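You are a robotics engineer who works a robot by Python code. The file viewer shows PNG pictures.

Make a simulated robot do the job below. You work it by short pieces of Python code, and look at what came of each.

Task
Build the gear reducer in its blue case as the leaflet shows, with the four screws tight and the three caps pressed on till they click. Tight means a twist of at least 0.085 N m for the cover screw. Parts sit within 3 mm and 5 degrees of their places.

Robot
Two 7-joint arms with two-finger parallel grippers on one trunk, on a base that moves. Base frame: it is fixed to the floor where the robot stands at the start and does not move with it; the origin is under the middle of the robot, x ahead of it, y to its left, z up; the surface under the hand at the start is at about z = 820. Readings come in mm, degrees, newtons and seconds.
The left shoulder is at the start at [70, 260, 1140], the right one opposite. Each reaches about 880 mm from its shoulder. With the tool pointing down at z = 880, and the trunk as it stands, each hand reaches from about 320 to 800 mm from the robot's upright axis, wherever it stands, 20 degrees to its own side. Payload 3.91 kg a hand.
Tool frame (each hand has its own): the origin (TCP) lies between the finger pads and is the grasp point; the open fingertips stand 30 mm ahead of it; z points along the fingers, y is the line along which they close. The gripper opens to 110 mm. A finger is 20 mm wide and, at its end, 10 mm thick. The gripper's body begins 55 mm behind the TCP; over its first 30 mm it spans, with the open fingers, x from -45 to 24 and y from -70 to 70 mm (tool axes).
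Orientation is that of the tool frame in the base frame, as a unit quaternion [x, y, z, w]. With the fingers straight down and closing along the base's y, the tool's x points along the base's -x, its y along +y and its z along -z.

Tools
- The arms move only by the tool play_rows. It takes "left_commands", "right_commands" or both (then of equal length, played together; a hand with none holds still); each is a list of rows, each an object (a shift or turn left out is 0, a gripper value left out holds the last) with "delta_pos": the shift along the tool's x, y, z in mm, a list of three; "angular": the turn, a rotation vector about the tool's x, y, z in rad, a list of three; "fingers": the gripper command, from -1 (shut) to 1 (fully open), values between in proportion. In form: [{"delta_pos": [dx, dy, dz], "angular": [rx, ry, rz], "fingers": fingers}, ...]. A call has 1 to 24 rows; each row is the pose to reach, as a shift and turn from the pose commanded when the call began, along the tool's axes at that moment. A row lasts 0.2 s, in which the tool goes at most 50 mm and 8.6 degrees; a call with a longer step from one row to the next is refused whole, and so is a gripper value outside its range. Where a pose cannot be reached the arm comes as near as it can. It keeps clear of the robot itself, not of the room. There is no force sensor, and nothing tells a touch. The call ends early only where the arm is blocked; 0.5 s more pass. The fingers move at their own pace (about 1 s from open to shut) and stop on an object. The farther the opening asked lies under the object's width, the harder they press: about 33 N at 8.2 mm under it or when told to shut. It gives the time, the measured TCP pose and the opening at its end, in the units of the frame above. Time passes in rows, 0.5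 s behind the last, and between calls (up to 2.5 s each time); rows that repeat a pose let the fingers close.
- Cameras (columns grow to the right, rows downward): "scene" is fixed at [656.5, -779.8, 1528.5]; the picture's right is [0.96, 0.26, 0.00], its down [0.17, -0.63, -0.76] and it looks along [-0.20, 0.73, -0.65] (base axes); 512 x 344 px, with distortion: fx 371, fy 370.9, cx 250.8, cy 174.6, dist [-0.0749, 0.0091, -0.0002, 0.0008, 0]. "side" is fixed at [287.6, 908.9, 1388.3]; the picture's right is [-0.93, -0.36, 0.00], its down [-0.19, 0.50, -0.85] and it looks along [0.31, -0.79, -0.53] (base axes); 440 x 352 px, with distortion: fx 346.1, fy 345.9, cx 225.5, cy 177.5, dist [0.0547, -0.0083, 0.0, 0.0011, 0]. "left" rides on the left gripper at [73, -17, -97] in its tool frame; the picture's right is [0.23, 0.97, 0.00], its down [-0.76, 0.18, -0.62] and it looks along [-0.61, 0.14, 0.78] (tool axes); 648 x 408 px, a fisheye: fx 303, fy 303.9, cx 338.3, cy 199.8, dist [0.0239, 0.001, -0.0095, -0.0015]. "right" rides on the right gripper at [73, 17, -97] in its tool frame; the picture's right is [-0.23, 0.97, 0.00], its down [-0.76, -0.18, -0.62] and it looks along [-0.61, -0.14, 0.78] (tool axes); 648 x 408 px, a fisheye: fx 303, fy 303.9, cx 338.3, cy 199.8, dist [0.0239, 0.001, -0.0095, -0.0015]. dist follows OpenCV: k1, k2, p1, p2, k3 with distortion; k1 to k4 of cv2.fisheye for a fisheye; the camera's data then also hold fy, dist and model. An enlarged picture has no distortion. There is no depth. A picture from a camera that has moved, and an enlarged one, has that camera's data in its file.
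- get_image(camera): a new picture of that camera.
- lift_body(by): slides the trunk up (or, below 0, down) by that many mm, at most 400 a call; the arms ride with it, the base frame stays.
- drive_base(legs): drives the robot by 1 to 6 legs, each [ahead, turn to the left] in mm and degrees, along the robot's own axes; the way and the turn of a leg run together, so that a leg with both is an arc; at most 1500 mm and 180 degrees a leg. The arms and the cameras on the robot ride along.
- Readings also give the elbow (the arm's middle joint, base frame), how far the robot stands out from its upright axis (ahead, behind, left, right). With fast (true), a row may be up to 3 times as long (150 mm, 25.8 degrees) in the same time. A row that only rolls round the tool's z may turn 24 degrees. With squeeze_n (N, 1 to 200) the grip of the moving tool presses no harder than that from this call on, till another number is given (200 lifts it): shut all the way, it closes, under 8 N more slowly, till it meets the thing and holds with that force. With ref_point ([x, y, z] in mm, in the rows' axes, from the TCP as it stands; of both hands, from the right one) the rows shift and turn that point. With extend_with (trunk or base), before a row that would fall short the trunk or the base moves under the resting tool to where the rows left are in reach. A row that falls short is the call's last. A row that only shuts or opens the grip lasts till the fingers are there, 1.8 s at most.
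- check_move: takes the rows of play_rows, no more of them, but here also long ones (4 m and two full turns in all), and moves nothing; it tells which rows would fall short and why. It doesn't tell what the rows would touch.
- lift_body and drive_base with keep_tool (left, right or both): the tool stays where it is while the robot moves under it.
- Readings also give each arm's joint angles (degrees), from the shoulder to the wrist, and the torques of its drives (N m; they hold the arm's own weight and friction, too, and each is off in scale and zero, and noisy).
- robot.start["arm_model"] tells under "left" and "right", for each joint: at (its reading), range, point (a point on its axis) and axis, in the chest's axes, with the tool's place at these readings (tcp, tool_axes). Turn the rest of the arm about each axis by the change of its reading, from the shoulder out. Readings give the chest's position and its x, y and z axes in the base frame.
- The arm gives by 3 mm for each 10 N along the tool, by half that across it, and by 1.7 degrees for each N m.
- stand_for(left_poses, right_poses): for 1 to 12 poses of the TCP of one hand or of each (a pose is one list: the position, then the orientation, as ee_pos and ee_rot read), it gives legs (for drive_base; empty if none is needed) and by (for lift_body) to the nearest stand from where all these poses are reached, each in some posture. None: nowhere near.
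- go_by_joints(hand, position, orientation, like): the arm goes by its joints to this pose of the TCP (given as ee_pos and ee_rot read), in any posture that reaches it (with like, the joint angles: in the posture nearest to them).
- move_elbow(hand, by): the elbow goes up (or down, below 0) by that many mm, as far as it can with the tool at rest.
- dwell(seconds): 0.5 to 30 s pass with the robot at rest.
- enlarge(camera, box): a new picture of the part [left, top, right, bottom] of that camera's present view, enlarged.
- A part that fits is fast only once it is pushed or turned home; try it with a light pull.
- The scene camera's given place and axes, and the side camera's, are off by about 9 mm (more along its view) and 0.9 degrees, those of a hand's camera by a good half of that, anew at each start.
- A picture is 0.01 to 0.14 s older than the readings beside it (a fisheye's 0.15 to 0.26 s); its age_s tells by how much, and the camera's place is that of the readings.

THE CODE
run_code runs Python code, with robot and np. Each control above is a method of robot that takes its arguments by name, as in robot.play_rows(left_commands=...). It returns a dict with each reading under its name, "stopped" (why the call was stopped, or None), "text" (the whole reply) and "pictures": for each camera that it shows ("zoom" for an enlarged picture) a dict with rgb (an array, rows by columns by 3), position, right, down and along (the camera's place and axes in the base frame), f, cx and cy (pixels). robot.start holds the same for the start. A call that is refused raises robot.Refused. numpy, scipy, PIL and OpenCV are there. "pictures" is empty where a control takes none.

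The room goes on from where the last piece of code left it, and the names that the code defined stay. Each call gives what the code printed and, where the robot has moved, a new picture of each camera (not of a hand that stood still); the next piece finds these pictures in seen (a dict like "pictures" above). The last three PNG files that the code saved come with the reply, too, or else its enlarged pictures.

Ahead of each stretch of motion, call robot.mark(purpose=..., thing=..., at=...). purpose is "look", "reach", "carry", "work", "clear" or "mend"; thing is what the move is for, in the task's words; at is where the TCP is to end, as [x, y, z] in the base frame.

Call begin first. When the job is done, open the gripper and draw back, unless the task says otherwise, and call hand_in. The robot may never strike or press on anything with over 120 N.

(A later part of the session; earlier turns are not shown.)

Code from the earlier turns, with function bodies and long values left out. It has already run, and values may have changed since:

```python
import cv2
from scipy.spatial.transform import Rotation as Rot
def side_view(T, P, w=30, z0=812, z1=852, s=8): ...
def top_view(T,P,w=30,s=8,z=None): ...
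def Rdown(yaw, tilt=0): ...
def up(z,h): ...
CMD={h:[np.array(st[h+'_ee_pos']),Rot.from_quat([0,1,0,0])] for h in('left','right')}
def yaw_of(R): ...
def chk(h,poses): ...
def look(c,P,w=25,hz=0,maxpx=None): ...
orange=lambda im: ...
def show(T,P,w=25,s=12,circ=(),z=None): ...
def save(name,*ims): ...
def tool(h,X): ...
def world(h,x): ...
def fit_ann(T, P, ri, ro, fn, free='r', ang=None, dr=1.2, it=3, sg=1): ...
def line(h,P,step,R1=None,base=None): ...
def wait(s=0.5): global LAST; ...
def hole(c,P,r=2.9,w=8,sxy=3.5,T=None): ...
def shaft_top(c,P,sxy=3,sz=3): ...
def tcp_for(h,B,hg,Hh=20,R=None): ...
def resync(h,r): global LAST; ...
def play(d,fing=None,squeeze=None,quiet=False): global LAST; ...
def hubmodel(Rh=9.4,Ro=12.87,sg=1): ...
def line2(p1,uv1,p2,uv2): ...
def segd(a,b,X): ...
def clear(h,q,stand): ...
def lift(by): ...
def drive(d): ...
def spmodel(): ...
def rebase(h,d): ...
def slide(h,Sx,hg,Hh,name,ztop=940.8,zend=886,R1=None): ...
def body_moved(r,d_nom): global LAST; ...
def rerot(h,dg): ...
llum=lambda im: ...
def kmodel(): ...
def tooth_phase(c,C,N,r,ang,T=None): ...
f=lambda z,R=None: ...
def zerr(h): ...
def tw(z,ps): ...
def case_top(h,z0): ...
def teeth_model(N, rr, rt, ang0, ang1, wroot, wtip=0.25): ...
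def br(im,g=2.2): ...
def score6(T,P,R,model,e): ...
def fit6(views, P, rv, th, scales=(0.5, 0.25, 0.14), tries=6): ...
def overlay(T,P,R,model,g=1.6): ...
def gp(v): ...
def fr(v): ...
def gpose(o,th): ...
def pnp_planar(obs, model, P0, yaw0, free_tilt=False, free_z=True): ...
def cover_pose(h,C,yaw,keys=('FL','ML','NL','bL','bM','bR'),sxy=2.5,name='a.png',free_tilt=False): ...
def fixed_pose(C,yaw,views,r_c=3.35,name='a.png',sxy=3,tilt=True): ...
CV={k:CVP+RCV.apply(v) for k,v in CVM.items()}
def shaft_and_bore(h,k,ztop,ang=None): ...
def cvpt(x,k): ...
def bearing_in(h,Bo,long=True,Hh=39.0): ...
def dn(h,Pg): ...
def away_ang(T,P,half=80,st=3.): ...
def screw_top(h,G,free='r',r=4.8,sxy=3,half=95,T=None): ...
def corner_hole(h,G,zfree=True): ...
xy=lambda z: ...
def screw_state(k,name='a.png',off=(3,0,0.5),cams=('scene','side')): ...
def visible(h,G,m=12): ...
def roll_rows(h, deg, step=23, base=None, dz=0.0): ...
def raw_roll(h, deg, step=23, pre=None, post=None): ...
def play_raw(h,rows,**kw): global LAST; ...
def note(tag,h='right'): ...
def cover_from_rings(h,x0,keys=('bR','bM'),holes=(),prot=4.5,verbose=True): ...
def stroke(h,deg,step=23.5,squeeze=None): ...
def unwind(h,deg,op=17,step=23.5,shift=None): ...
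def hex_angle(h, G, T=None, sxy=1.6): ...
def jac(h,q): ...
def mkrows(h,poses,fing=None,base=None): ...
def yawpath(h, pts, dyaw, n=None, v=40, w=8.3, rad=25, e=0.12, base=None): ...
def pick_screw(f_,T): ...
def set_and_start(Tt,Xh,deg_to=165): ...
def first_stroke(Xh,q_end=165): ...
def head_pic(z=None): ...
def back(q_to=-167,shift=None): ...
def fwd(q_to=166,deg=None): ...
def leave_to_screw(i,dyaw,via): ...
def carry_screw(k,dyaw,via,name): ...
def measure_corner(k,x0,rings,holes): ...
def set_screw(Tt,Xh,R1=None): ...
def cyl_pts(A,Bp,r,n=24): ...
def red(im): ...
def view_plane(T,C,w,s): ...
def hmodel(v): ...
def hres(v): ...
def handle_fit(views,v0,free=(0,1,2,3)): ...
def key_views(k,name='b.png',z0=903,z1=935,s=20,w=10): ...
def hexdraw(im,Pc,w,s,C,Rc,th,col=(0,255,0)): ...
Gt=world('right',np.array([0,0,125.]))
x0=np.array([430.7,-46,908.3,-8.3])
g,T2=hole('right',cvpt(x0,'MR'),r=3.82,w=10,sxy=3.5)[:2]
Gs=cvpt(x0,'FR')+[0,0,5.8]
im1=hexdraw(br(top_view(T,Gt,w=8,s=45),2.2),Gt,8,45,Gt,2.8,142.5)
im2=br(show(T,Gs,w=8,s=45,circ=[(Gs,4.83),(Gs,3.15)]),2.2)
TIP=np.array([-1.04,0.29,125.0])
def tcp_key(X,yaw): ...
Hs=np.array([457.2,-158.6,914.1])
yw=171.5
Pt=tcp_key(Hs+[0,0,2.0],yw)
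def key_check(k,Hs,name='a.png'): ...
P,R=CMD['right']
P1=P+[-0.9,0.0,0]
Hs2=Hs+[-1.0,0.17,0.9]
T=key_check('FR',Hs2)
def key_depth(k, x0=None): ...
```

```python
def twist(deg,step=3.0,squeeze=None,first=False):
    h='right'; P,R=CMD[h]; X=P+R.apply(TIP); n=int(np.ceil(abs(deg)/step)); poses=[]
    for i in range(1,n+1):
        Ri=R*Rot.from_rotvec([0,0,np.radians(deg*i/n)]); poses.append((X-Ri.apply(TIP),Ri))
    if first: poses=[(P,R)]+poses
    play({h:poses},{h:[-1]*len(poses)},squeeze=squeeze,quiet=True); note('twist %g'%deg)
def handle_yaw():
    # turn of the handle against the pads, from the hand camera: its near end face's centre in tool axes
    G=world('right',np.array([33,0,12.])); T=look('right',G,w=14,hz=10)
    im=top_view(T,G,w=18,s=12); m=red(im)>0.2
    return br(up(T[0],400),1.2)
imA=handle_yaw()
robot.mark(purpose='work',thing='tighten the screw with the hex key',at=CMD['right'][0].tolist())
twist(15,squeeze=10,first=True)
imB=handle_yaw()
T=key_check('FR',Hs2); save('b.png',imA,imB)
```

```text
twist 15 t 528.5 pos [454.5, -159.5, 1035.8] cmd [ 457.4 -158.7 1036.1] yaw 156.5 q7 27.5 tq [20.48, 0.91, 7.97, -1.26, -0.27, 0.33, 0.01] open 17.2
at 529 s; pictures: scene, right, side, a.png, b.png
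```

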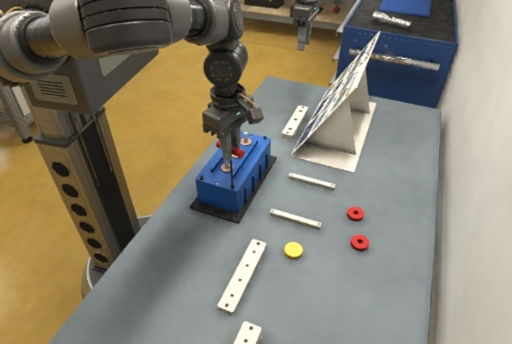

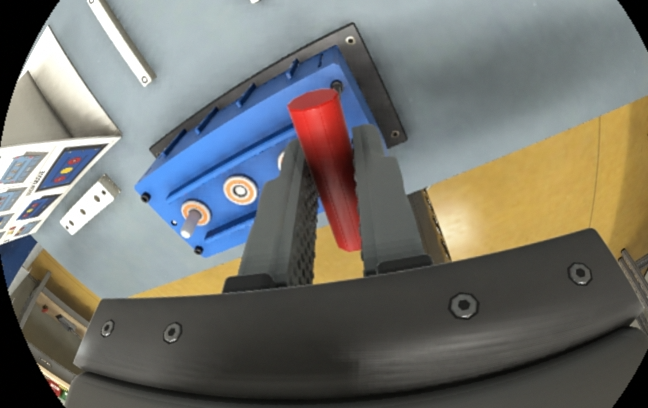

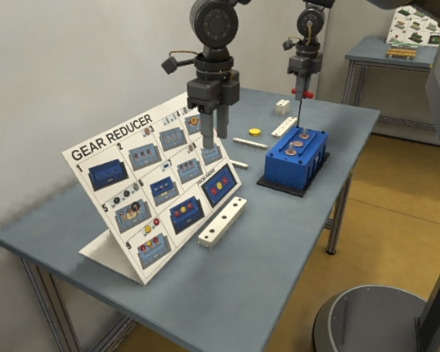

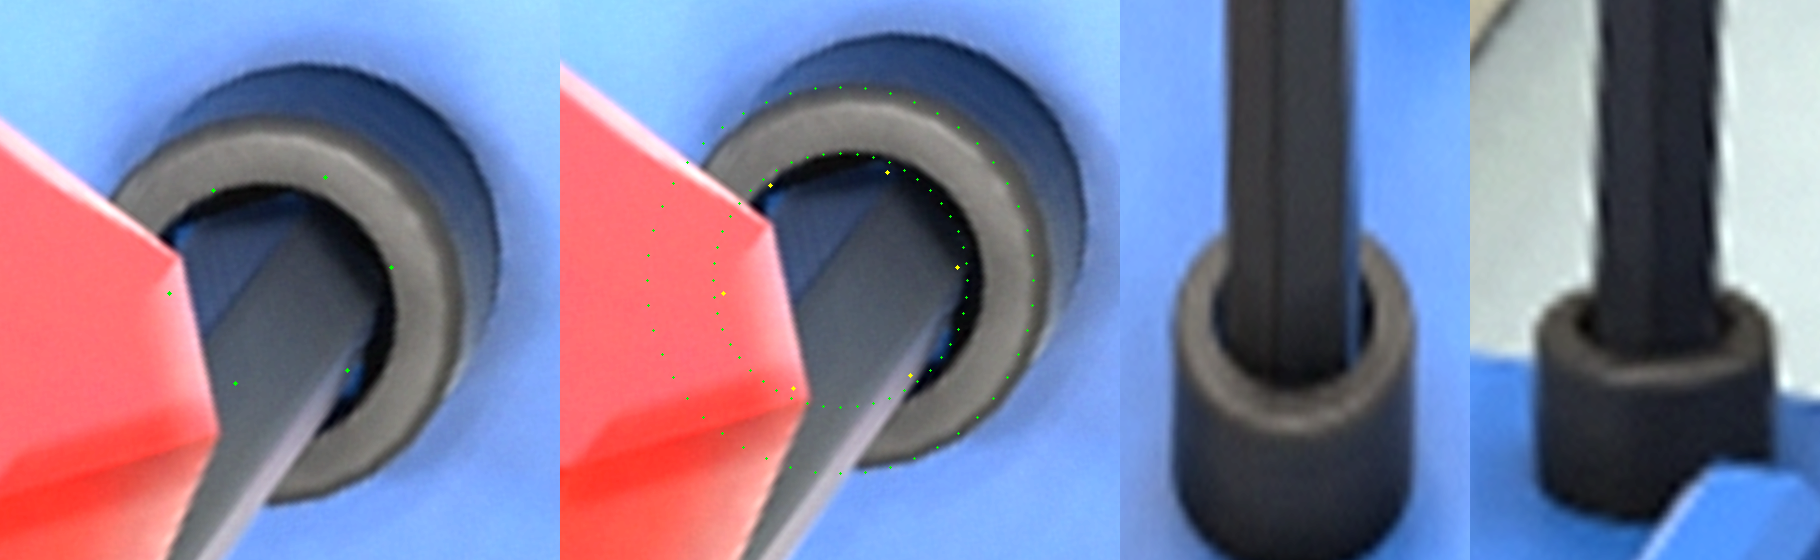

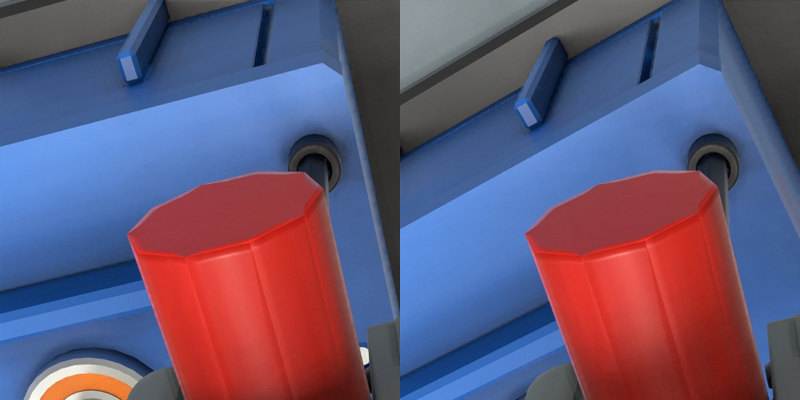

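```python
wait(); note('hold')
twist(-2.5,step=2.5)
P,R=CMD['right']
robot.mark(purpose='carry',thing='hex key to the near right screw',at=[374.,-148.,1043.])
OFFK=np.array([456.2,-158.4,915.0])-(CV['FR']+[0,0,5.8]); print(OFFK)
Hn=CV['NR']+[0,0,5.8]+OFFK; ywn=143.5
Pt=tcp_key(Hn+[0,0,4.0],ywn)
p=[(P+[0,0,z],R) for z in (2,6)]
p+=yawpath('right',[P+[0,0,22],Pt+[0,0,14],Pt],ywn-yaw_of(R),w=6,v=24,rad=10,base=p[-1])
t_=chk('right',p); print(len(p),t_); assert t_.startswith('every')
play({'right':p},quiet=True); wait(); note('hover')
T=key_check('NR',Hn)
Gs=CV['FR']+[0,0,5.8]+OFFK; print(visible('right',Gs))
```

```text
hold t 529.0 pos [454.5, -159.6, 1035.8] cmd [ 457.4 -158.7 1036.1] yaw 156.5 q7 27.6 tq [21.03, 1.19, 7.69, -1.39, -0.26, 0.41, -0.03] open 17.2
twist -2.5 t 529.5 pos [454.5, -159.6, 1035.8] cmd [ 457.4 -158.7 1036.1] yaw 159.0 q7 25.6 tq [21.79, 0.19, 7.55, -1.63, -0.21, 0.1, -0.26] open 17.2
[1.39 1.75 1.6 ]
10 every row is in reach
hover t 532.3 pos [371.6, -148.3, 1045.6] cmd [ 374.  -147.4 1044. ] yaw 143.5 q7 59.7 tq [19.6, 1.04, 7.26, -1.87, -0.26, 0.25, -0.26] open 17.2
(np.False_, array([252.,   3.]))
at 532 s; pictures: scene, right, side, a.png
```

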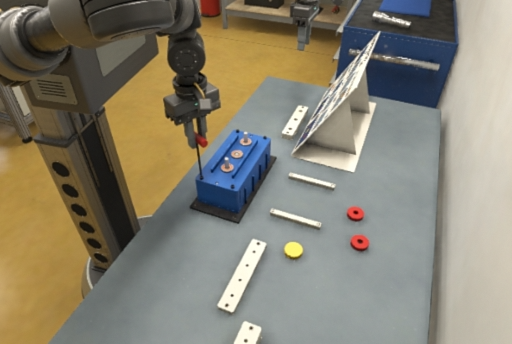

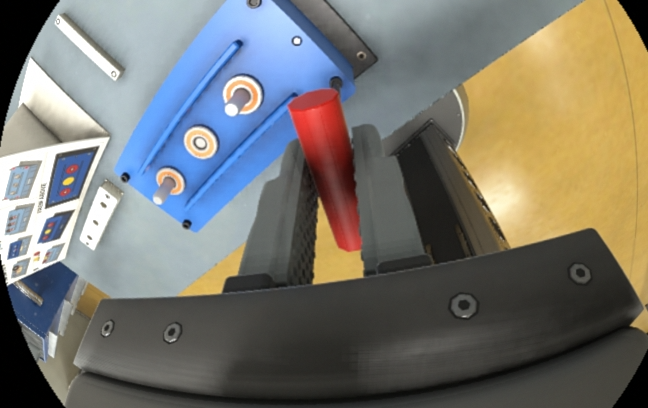

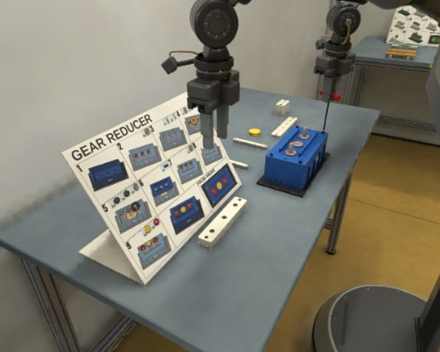

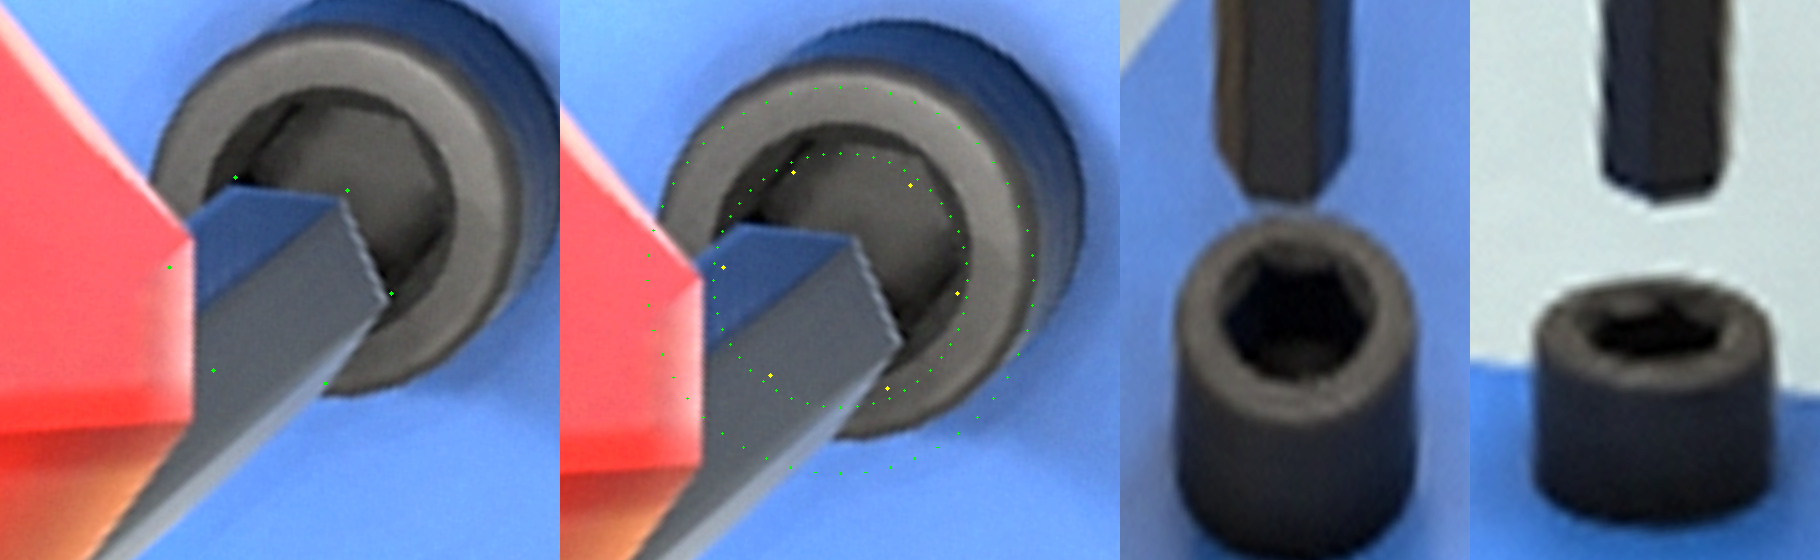

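```python
def key_in(d,gap,yaw,k):
    P,R=CMD['right']; X=P+R.apply(TIP)+[d[0],d[1],0]; R1=Rdown(yaw)
    zs=[-(gap-1.2)*0.55,-(gap-1.2),-gap,-gap-1.3,-gap-2.6,-gap-3.6]
    poses=[(X+[0,0,z]-R1.apply(TIP),R1) for z in zs]
    robot.mark(purpose='work',thing='put the hex key into the screw',at=poses[-1][0].tolist())
    play({'right':poses},quiet=True); wait(); note('in')
    Hs=X-[0,0,gap]; return key_check(k,Hs),Hs
T,Hs2=key_in([0.45,0.35],6.0,141.5,'NR')
```

```text
in t 534.2 pos [370.9, -148.5, 1034.5] cmd [ 374.4 -147.1 1034.4] yaw 141.5 q7 61.6 tq [19.02, 1.22, 6.74, -1.26, -0.23, 0.2, -0.23] open 17.2
at 534 s; pictures: scene, right, side, a.png
```

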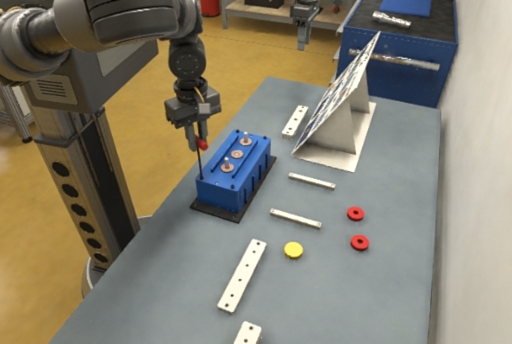

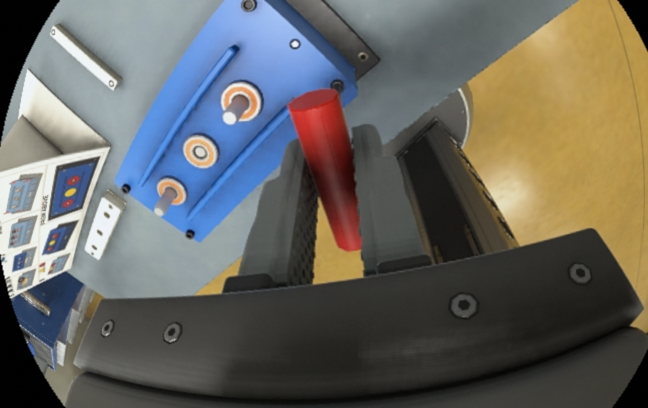

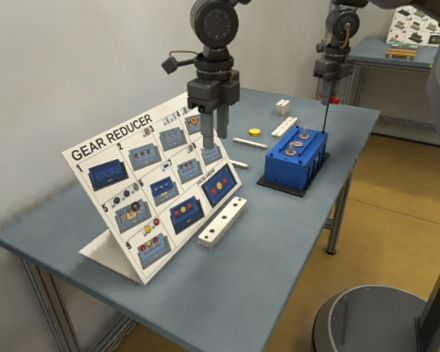

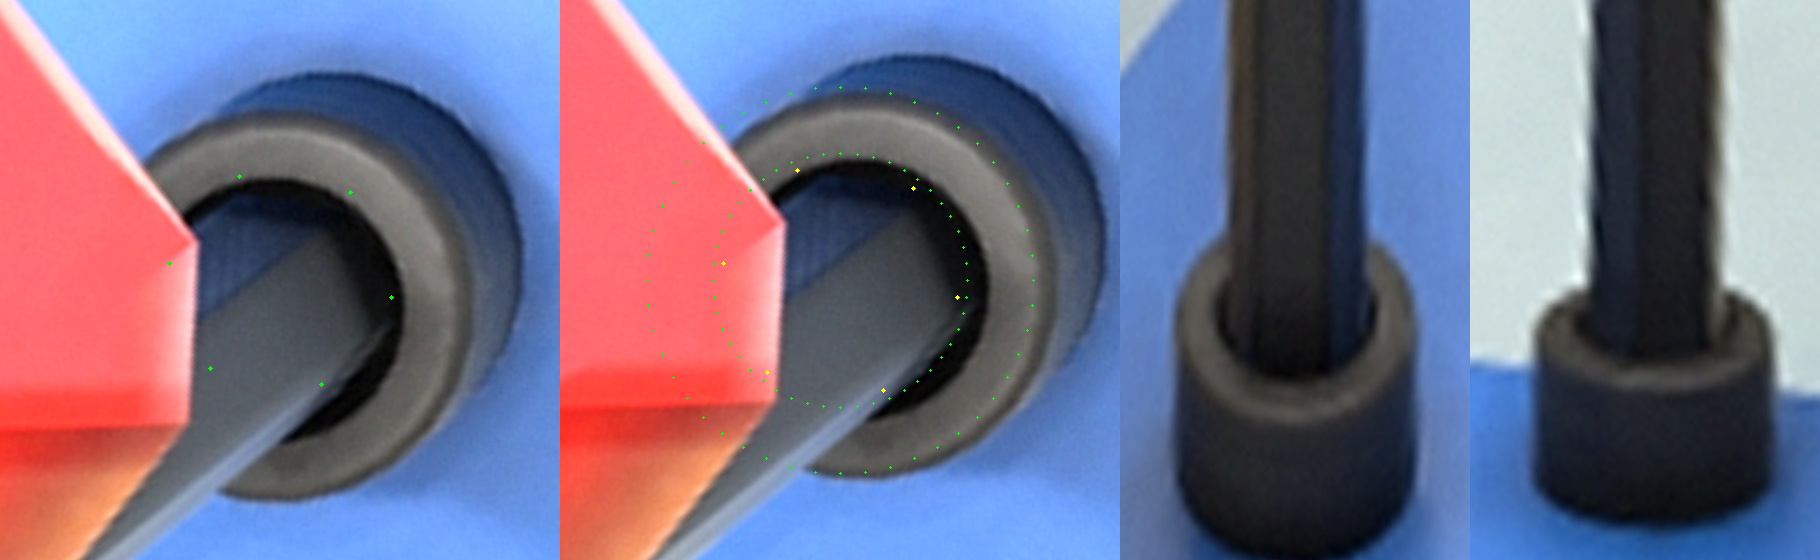

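```python
Gs=CV['FR']+[0,0,5.8]+OFFK+[0,0,-1.5]
Tf=look('right',Gs,w=8,hz=3); save('b.png',br(show(Tf,Gs,w=8,s=30),2.0))
robot.mark(purpose='work',thing='tighten the screw with the hex key',at=CMD['right'][0].tolist())
twist(14); wait(); note('hold')
```

```text
twist 14 t 535.6 pos [372.1, -149.3, 1036.0] cmd [ 374.3 -147.4 1034.4] yaw 127.5 q7 75.2 tq [17.87, 1.0, 6.76, -2.01, -0.05, 0.2, -0.06] open 17.1
hold t 536.1 pos [372.2, -149.3, 1036.0] cmd [ 374.3 -147.4 1034.4] yaw 127.5 q7 75.3 tq [18.61, 0.56, 7.18, -1.25, 0.0, 0.17, -0.03] open 17.1
at 536 s; pictures: scene, right, side, b.png
```

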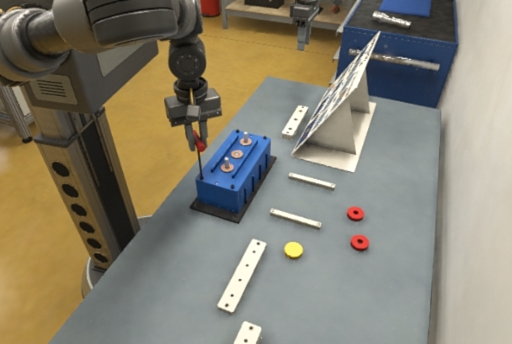

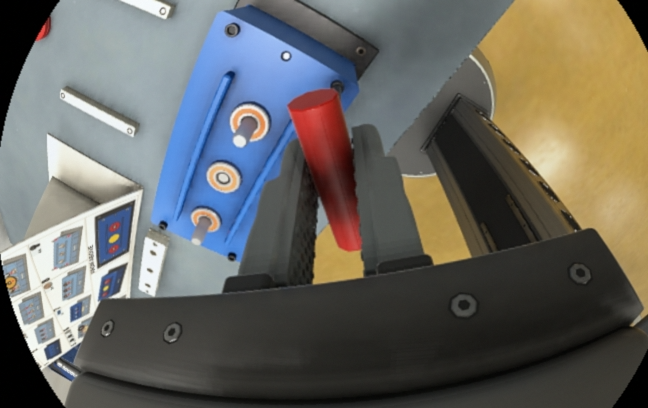

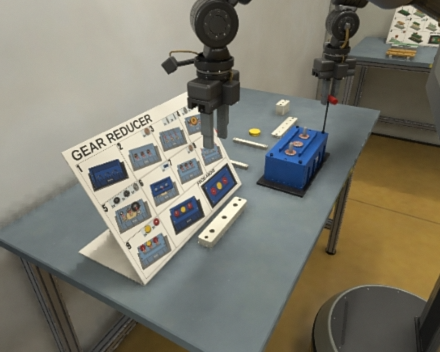

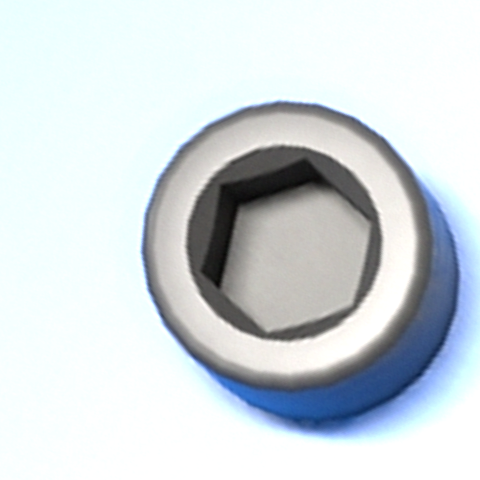

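```python
def key_next(k,yaw,name,off,lift=26):
    twist(-2.5,step=2.5)
    P,R=CMD['right']; Hn=CV[k]+[0,0,5.8]+off
    Pt=tcp_key(Hn+[0,0,5.0],yaw)
    robot.mark(purpose='carry',thing=name,at=Pt.tolist())
    p=[(P+[0,0,z],R) for z in (2,6)]
    p+=yawpath('right',[P+[0,0,lift],Pt+[0,0,lift-9],Pt],yaw-yaw_of(R),w=6,v=32,rad=12,base=p[-1])
    t_=chk('right',p); print(len(p),t_); assert t_.startswith('every')
    play({'right':p},quiet=True); wait(); note('hover')
    return key_check(k,Hn),Hn
T,Hn=key_next('NL',140.5,'hex key to the near left screw',np.array([2.2,1.2,0.3]))
```

```text
twist -2.5 t 536.7 pos [372.3, -149.3, 1036.0] cmd [ 374.3 -147.3 1034.4] yaw 130.0 q7 73.0 tq [19.02, 0.9, 6.94, -1.29, -0.34, 0.25, -0.23] open 16.8
13 every row is in reach
hover t 540.2 pos [399.2, 66.4, 1042.3] cmd [ 403.9   65.4 1043.7] yaw 140.5 q7 63.5 tq [20.59, 5.61, 7.82, -2.71, -0.23, 0.2, -0.19] open 16.8
at 540 s; pictures: scene, right, side, a.png
```

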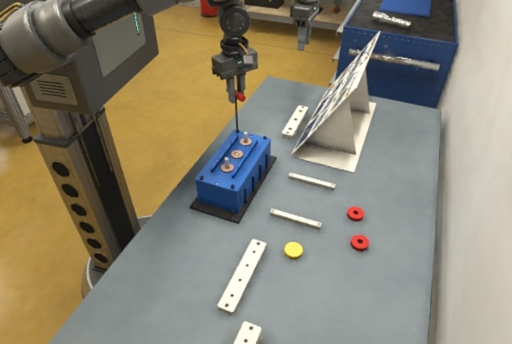

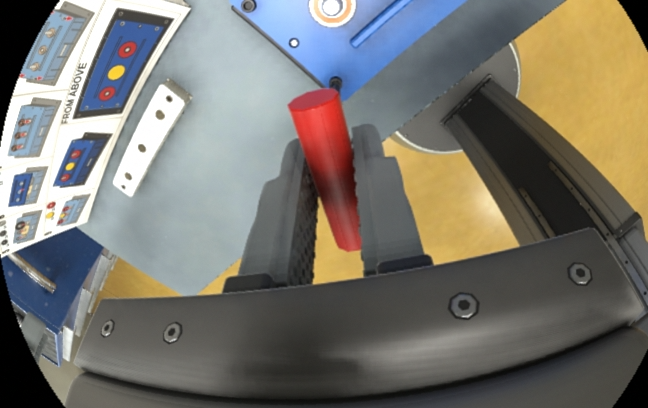

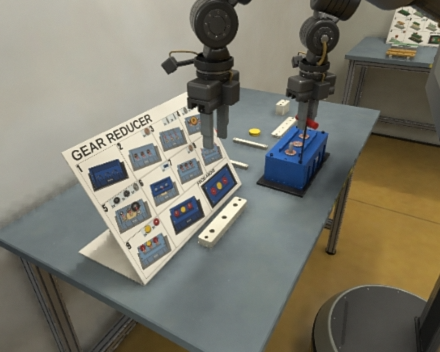

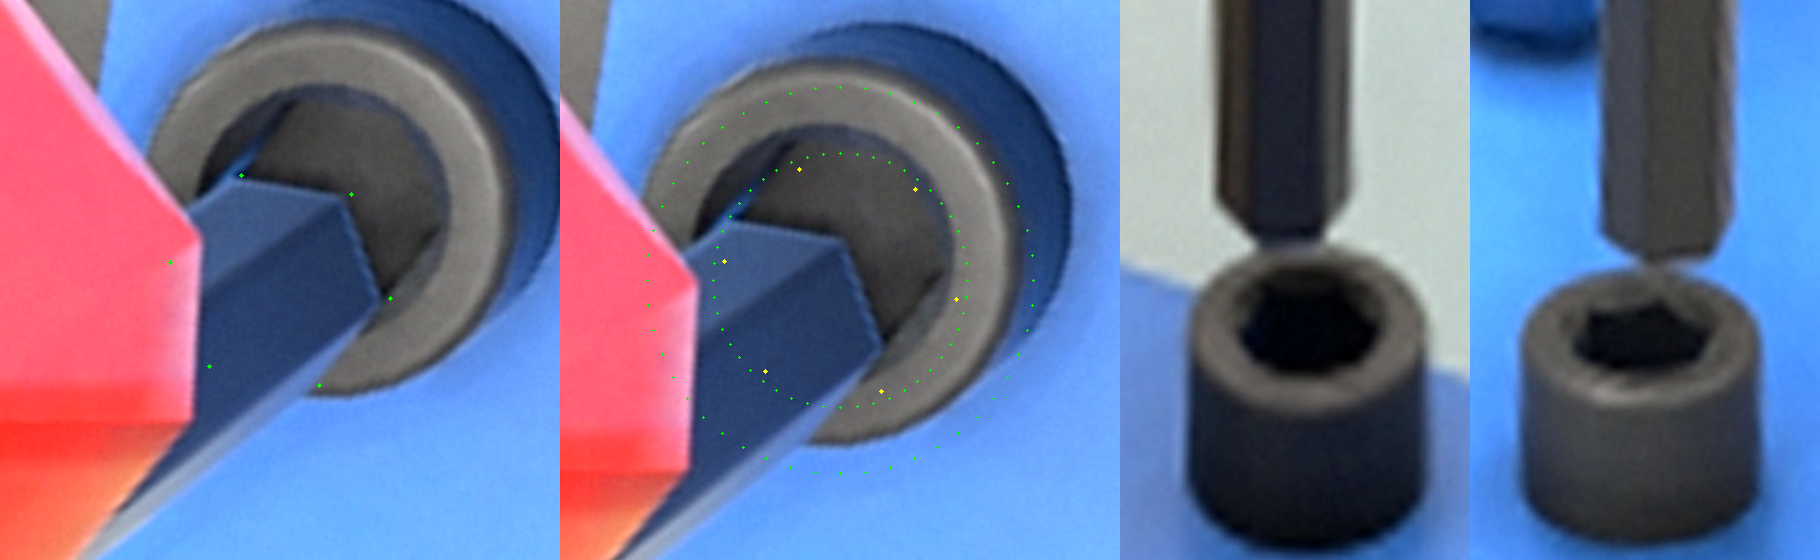

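```python
T,Hs2=key_in([0.93,0.0],4.4,139.0,'NL')
```

```text
in t 542.1 pos [401.4, 64.8, 1036.4] cmd [ 404.8   65.4 1035.7] yaw 139.0 q7 64.6 tq [20.08, 4.82, 8.04, -2.9, -0.26, 0.11, -0.22] open 16.8
at 542 s; pictures: scene, right, side, a.png
```

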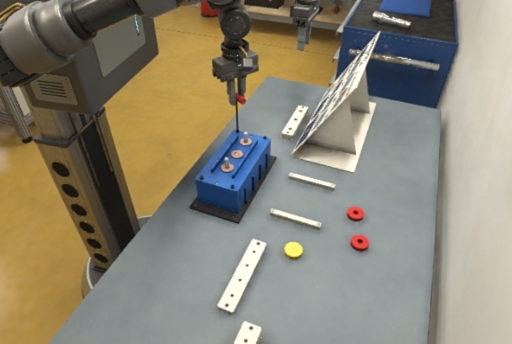

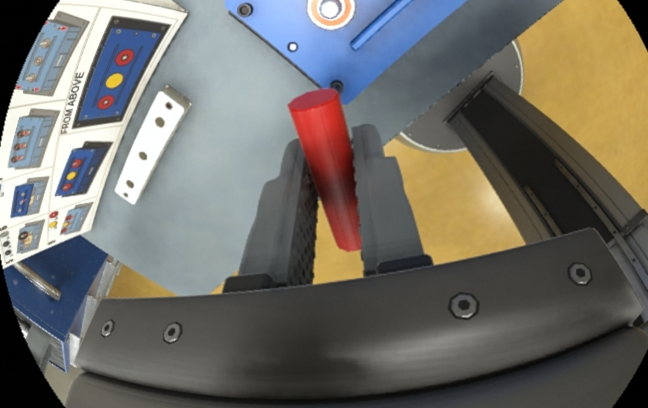

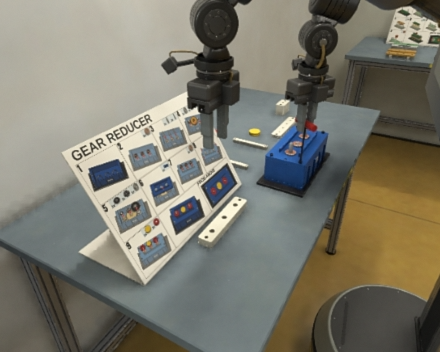

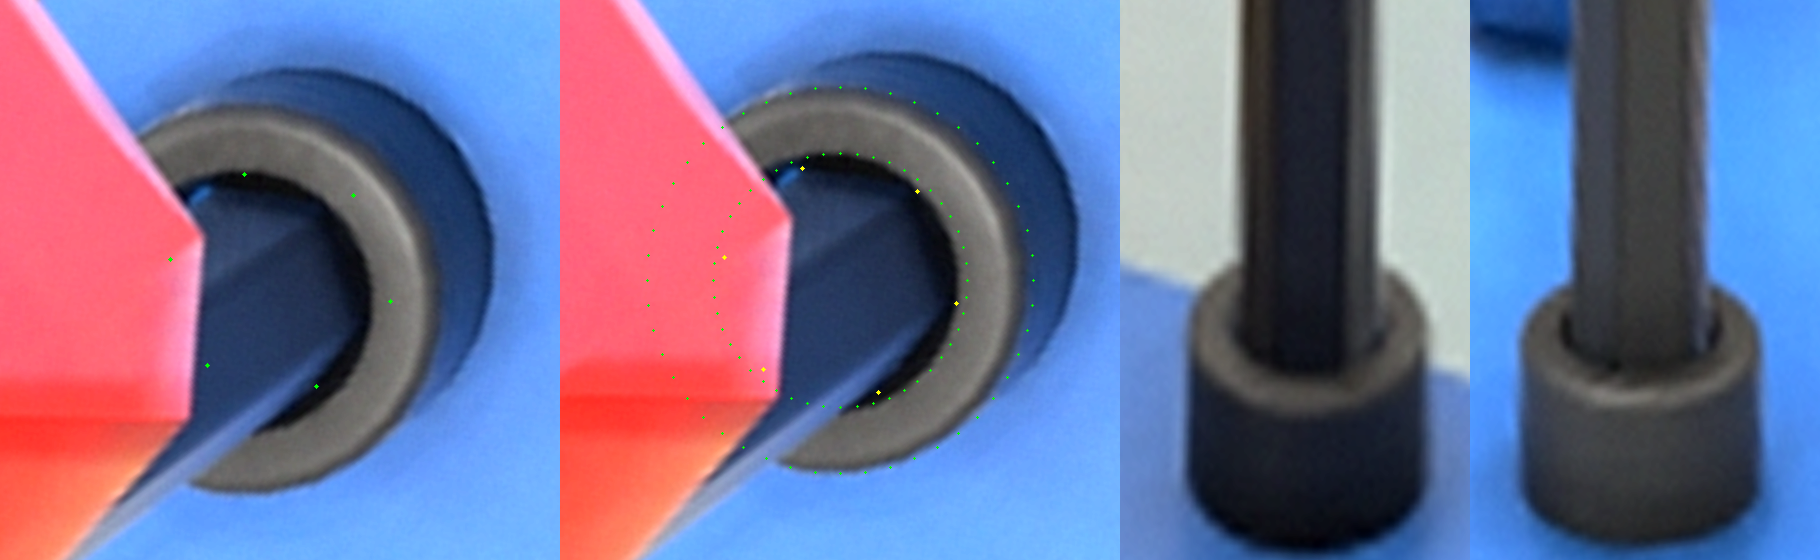

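```python
Gs=CV['FL']+[3.0,0.3,6.5]
bb,Tf=hex_angle('right',Gs,sxy=2.5); print(bb); save('b.png',br(show(Tf,Gs,w=8,s=30),2.0))
robot.mark(purpose='work',thing='tighten the screw with the hex key',at=CMD['right'][0].tolist())
twist(14); wait(); note('hold')
```

```text
(np.float64(0.3112296161186441), np.float64(12.0), np.float64(-0.21999999999999797), np.float64(0.7400000000000029))
twist 14 t 543.3 pos [401.5, 63.6, 1034.9] cmd [ 404.6   65.1 1035.7] yaw 125.0 q7 77.6 tq [19.19, 5.02, 8.21, -1.81, -0.4, 0.49, 0.0] open 17.1
hold t 543.8 pos [401.4, 63.7, 1034.9] cmd [ 404.6   65.1 1035.7] yaw 125.0 q7 77.7 tq [19.72, 4.13, 8.28, -1.81, -0.17, 0.44, 0.0] open 17.1
at 544 s; pictures: scene, right, side, b.png
```

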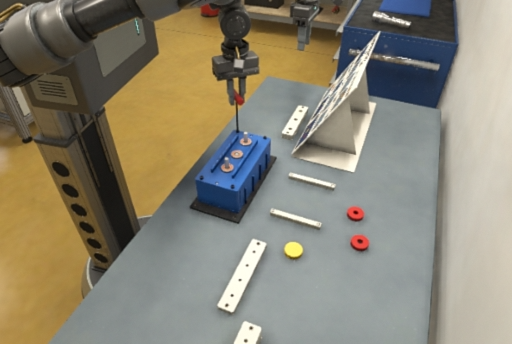

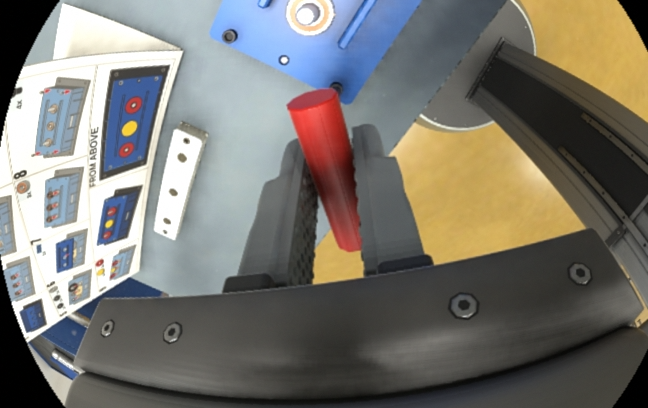

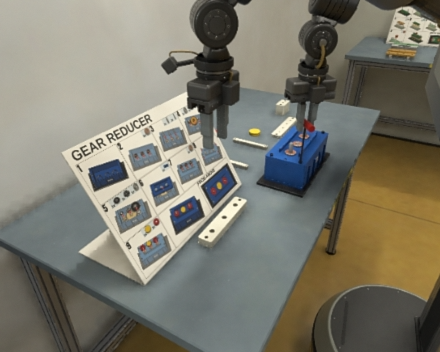

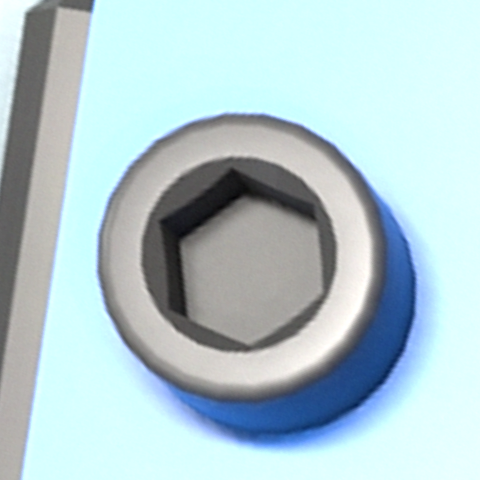

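```python
T,Hn=key_next('FL',124.5,'hex key to the far left screw',np.array([2.9,1.0,0.8]),lift=20)
```

```text
twist -2.5 t 544.4 pos [400.8, 64.6, 1035.8] cmd [ 404.7   65.2 1035.7] yaw 127.5 q7 76.0 tq [19.29, 4.56, 8.49, -2.33, 0.04, 0.25, -0.19] open 17.1
8 every row is in reach
hover t 546.7 pos [485.0, 52.8, 1045.5] cmd [ 487.6   53.6 1044.2] yaw 124.5 q7 62.6 tq [22.51, 4.97, 7.57, -3.51, -0.28, 0.38, -0.28] open 17.1
at 547 s; pictures: scene, right, side, a.png
```

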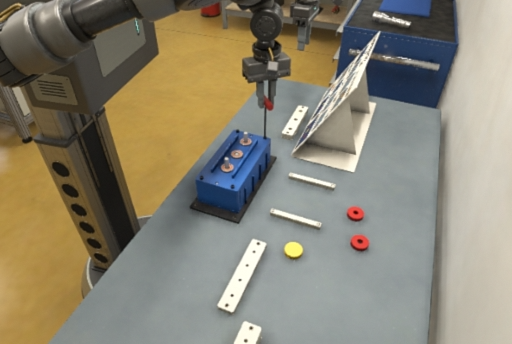

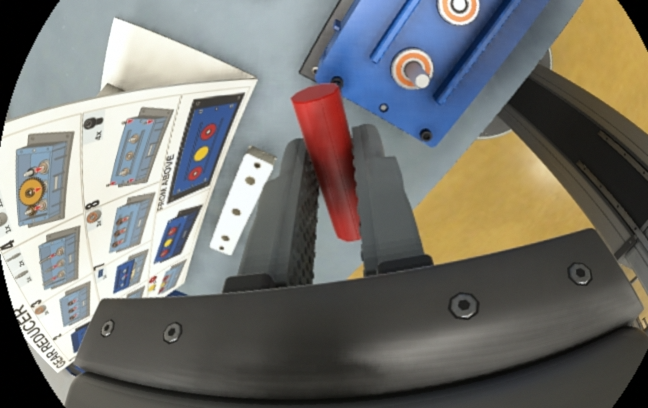

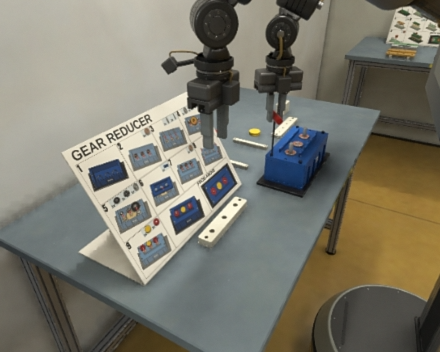

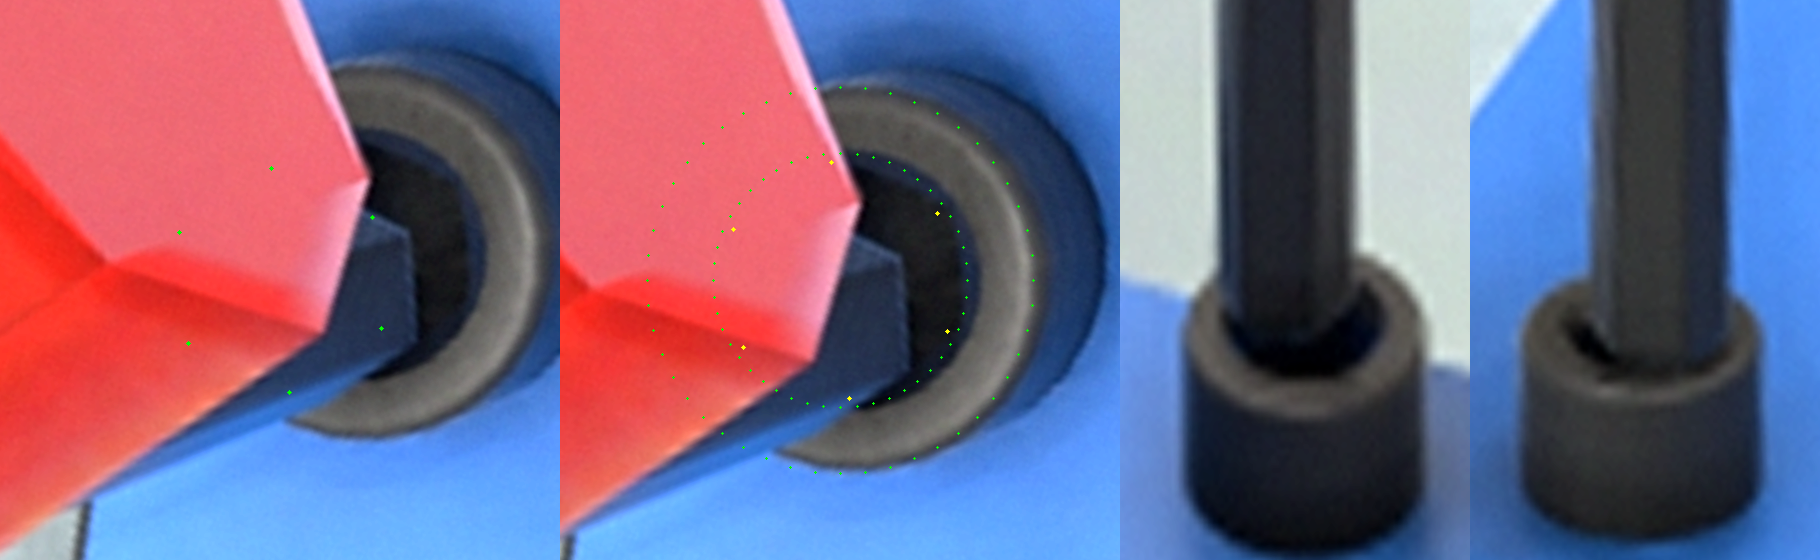

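```python
Xt=Hn+[-0.9,0.52,0.0]; TIP=tool('right',Xt); print(TIP)
P,R=CMD['right']; P1=P+[0.92,-0.82,0]
robot.mark(purpose='work',thing='put the hex key into the screw',at=(P1-[0,0,3.8]).tolist())
play({'right':[(P1+[0,0,0.6],R),(P1+[0,0,-0.5],R),(P1+[0,0,-1.8],R),(P1+[0,0,-3.0],R),(P1+[0,0,-3.8],R)]},quiet=True); wait(); note('in')
T=key_check('FL',Hn+[0,-0.3,0])
v0=np.r_[world('right',np.array([-1.3,0,17.])),yaw_of(CMD['right'][1])-90,0,67.84,8.53]
Td=look('side',v0[:3],w=42,hz=10,maxpx=74); Tsc_=look('scene',v0[:3],w=42,hz=10,maxpx=86)
save('b.png',side_view(Td,CV['FL'],w=45,z0=900,z1=1060,s=5),side_view(Tsc_,CV['FL'],w=45,z0=900,z1=1060,s=5))
```

```text
[ -1.98   0.74 130.  ]
in t 548.3 pos [485.7, 51.8, 1042.0] cmd [ 488.5   52.8 1040.4] yaw 124.5 q7 62.3 tq [22.05, 5.19, 7.34, -2.85, -0.24, 0.16, -0.23] open 17.1
at 548 s; pictures: scene, right, side, a.png, b.png
```

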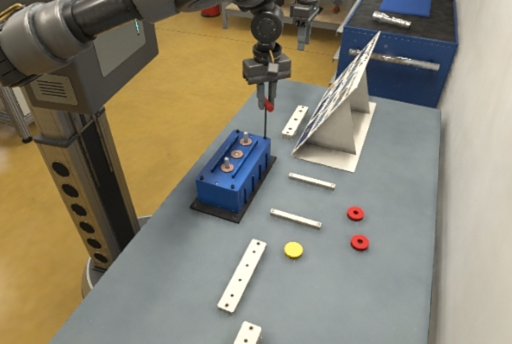

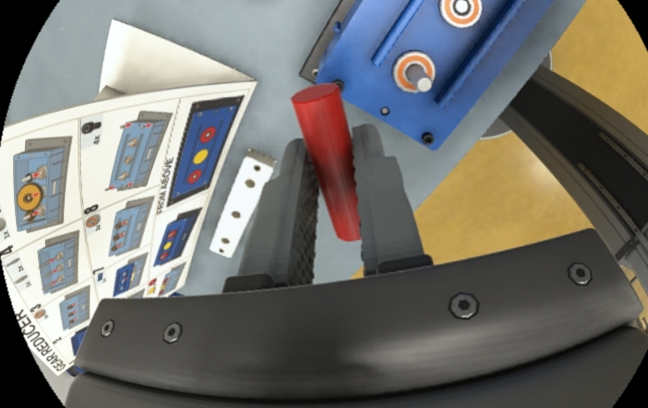

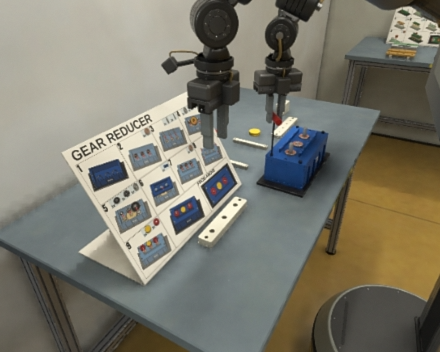

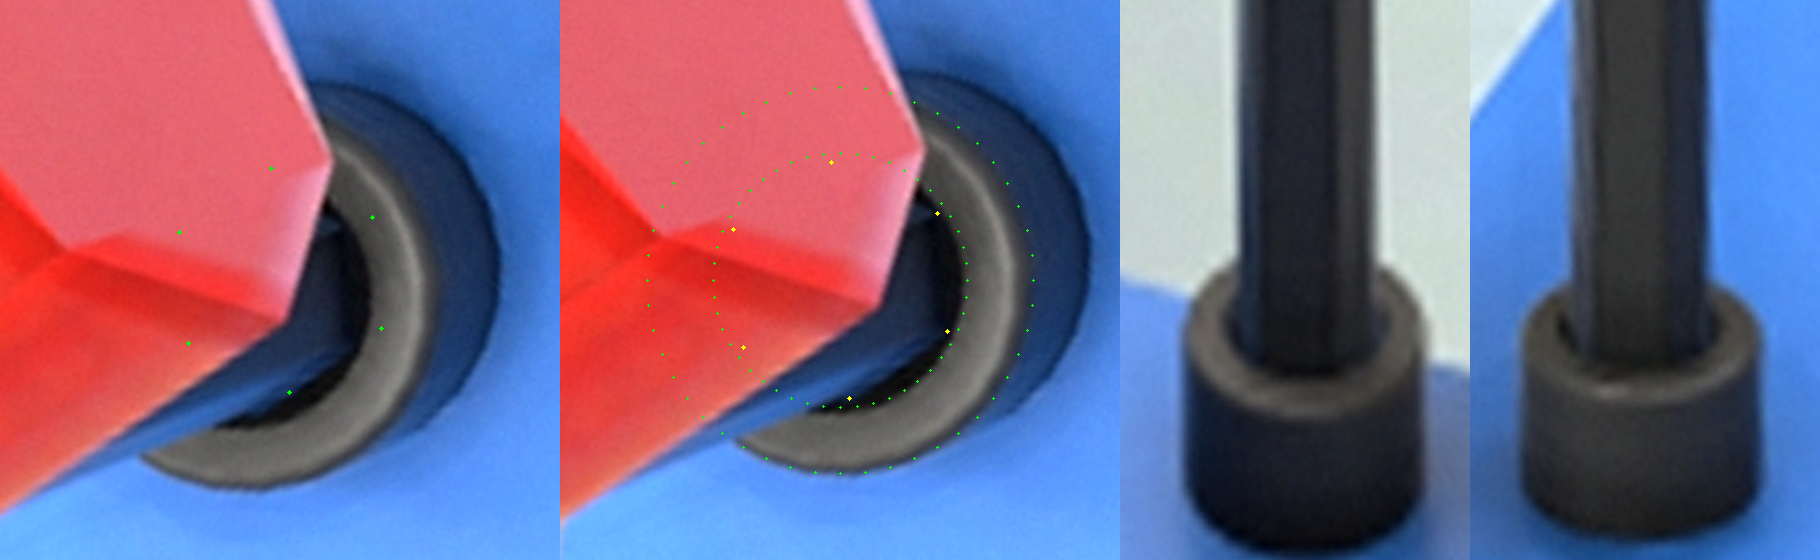

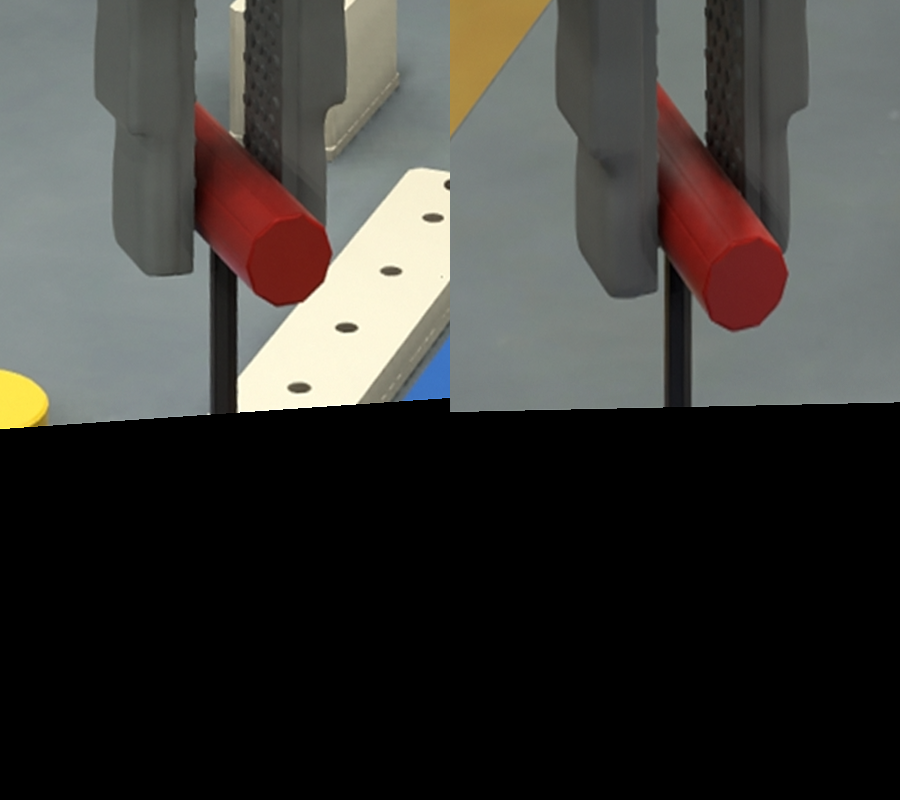

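```python
robot.mark(purpose='work',thing='tighten the screw with the hex key',at=CMD['right'][0].tolist())
twist(14); wait(); note('hold')
Gs=CV['NL']+[3.0,0.3,6.5]
Tf=look('right',Gs,w=8,hz=3); save('b.png',br(show(Tf,Gs,w=8,s=30),2.0))
```

```text
twist 14 t 549.6 pos [484.5, 50.9, 1040.9] cmd [ 488.2   52.4 1040.4] yaw 110.5 q7 74.8 tq [21.17, 4.74, 7.49, -2.63, -0.43, 0.15, -0.02] open 17.2
hold t 550.1 pos [484.5, 50.9, 1040.9] cmd [ 488.2   52.4 1040.4] yaw 110.5 q7 74.9 tq [21.04, 4.25, 7.01, -2.7, -0.34, 0.17, -0.06] open 17.2
at 550 s; pictures: scene, right, side, b.png
```

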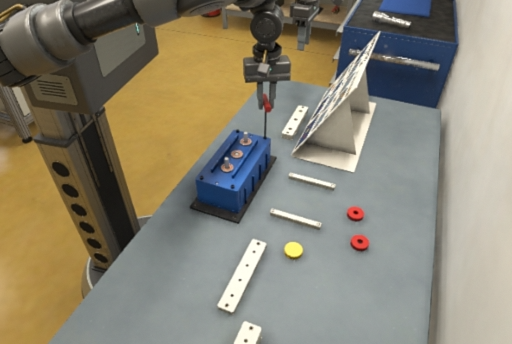

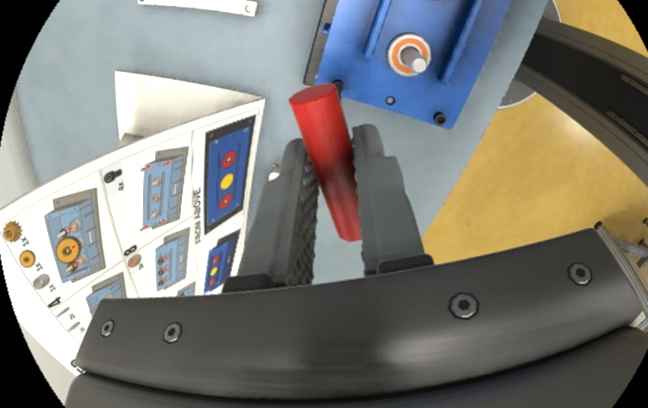

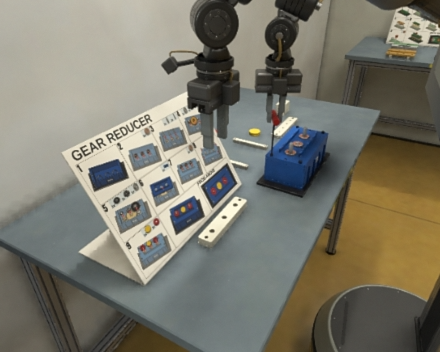

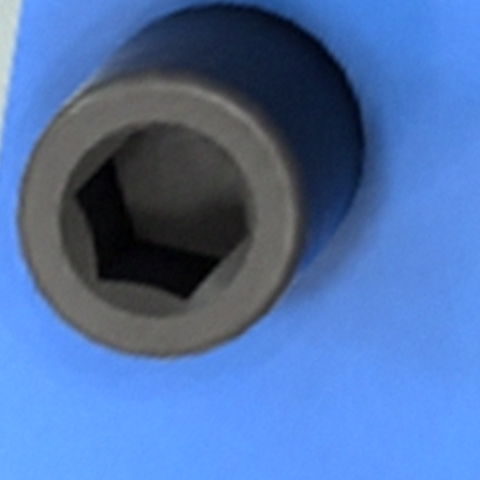

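```python
twist(-3.5,step=3.5)
P,R=CMD['right']
Hh_=np.array([579.0,-492.4,863.6]); Pt=tcp_key(Hh_+[0,0,7],81.73)
robot.mark(purpose='carry',thing='hex key back to its holder',at=tcp_key(Hh_-[0,0,40],81.73).tolist())
p=[(P,R)]+[(P+[0,0,z],R) for z in (2,6)]
p+=yawpath('right',[P+[0,0,34],np.array([520,-100,1074.]),Pt+[0,0,35],Pt],81.73-yaw_of(R),w=6,v=42,rad=18,base=p[-1])
t_=chk('right',p); print(len(p),t_); assert t_.startswith('every') and len(p)<=24
play({'right':p},{'right':[-1]*len(p)},squeeze=200,quiet=True); wait(); note('hover')
T=look('right',Hh_+[0,-8,0],w=26,hz=6)
Gt=world('right',TIP-[0,0,1])
Td=look('side',Hh_+[0,0,8],w=14,hz=16); Tsc_=look('scene',Hh_+[0,0,8],w=14,hz=16)
save('a.png',br(show(T,Hh_,w=32,s=12,circ=[(Hh_,3.5)]),1.3),hexdraw(br(top_view(T,Gt,w=8,s=40),1.8),Gt,8,40,Gt,2.8,81.73))
save('b.png',side_view(Td,Hh_,w=12,z0=855,z1=885,s=20),side_view(Tsc_,Hh_,w=12,z0=855,z1=885,s=20))
```

```text
twist -3.5 t 550.6 pos [485.4, 50.1, 1041.4] cmd [ 488.3   52.5 1040.4] yaw 114.0 q7 72.2 tq [21.77, 4.58, 6.56, -2.11, -0.28, 0.24, -0.24] open 17.3
21 every row is in reach
hover t 555.8 pos [577.3, -494.6, 1001.0] cmd [ 579.4 -494.5 1000.6] yaw 81.7 q7 33.8 tq [23.67, -3.81, 7.66, -2.76, -0.24, 0.19, -0.24] open 16.6
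at 556 s; pictures: scene, right, side, a.png, b.png
```

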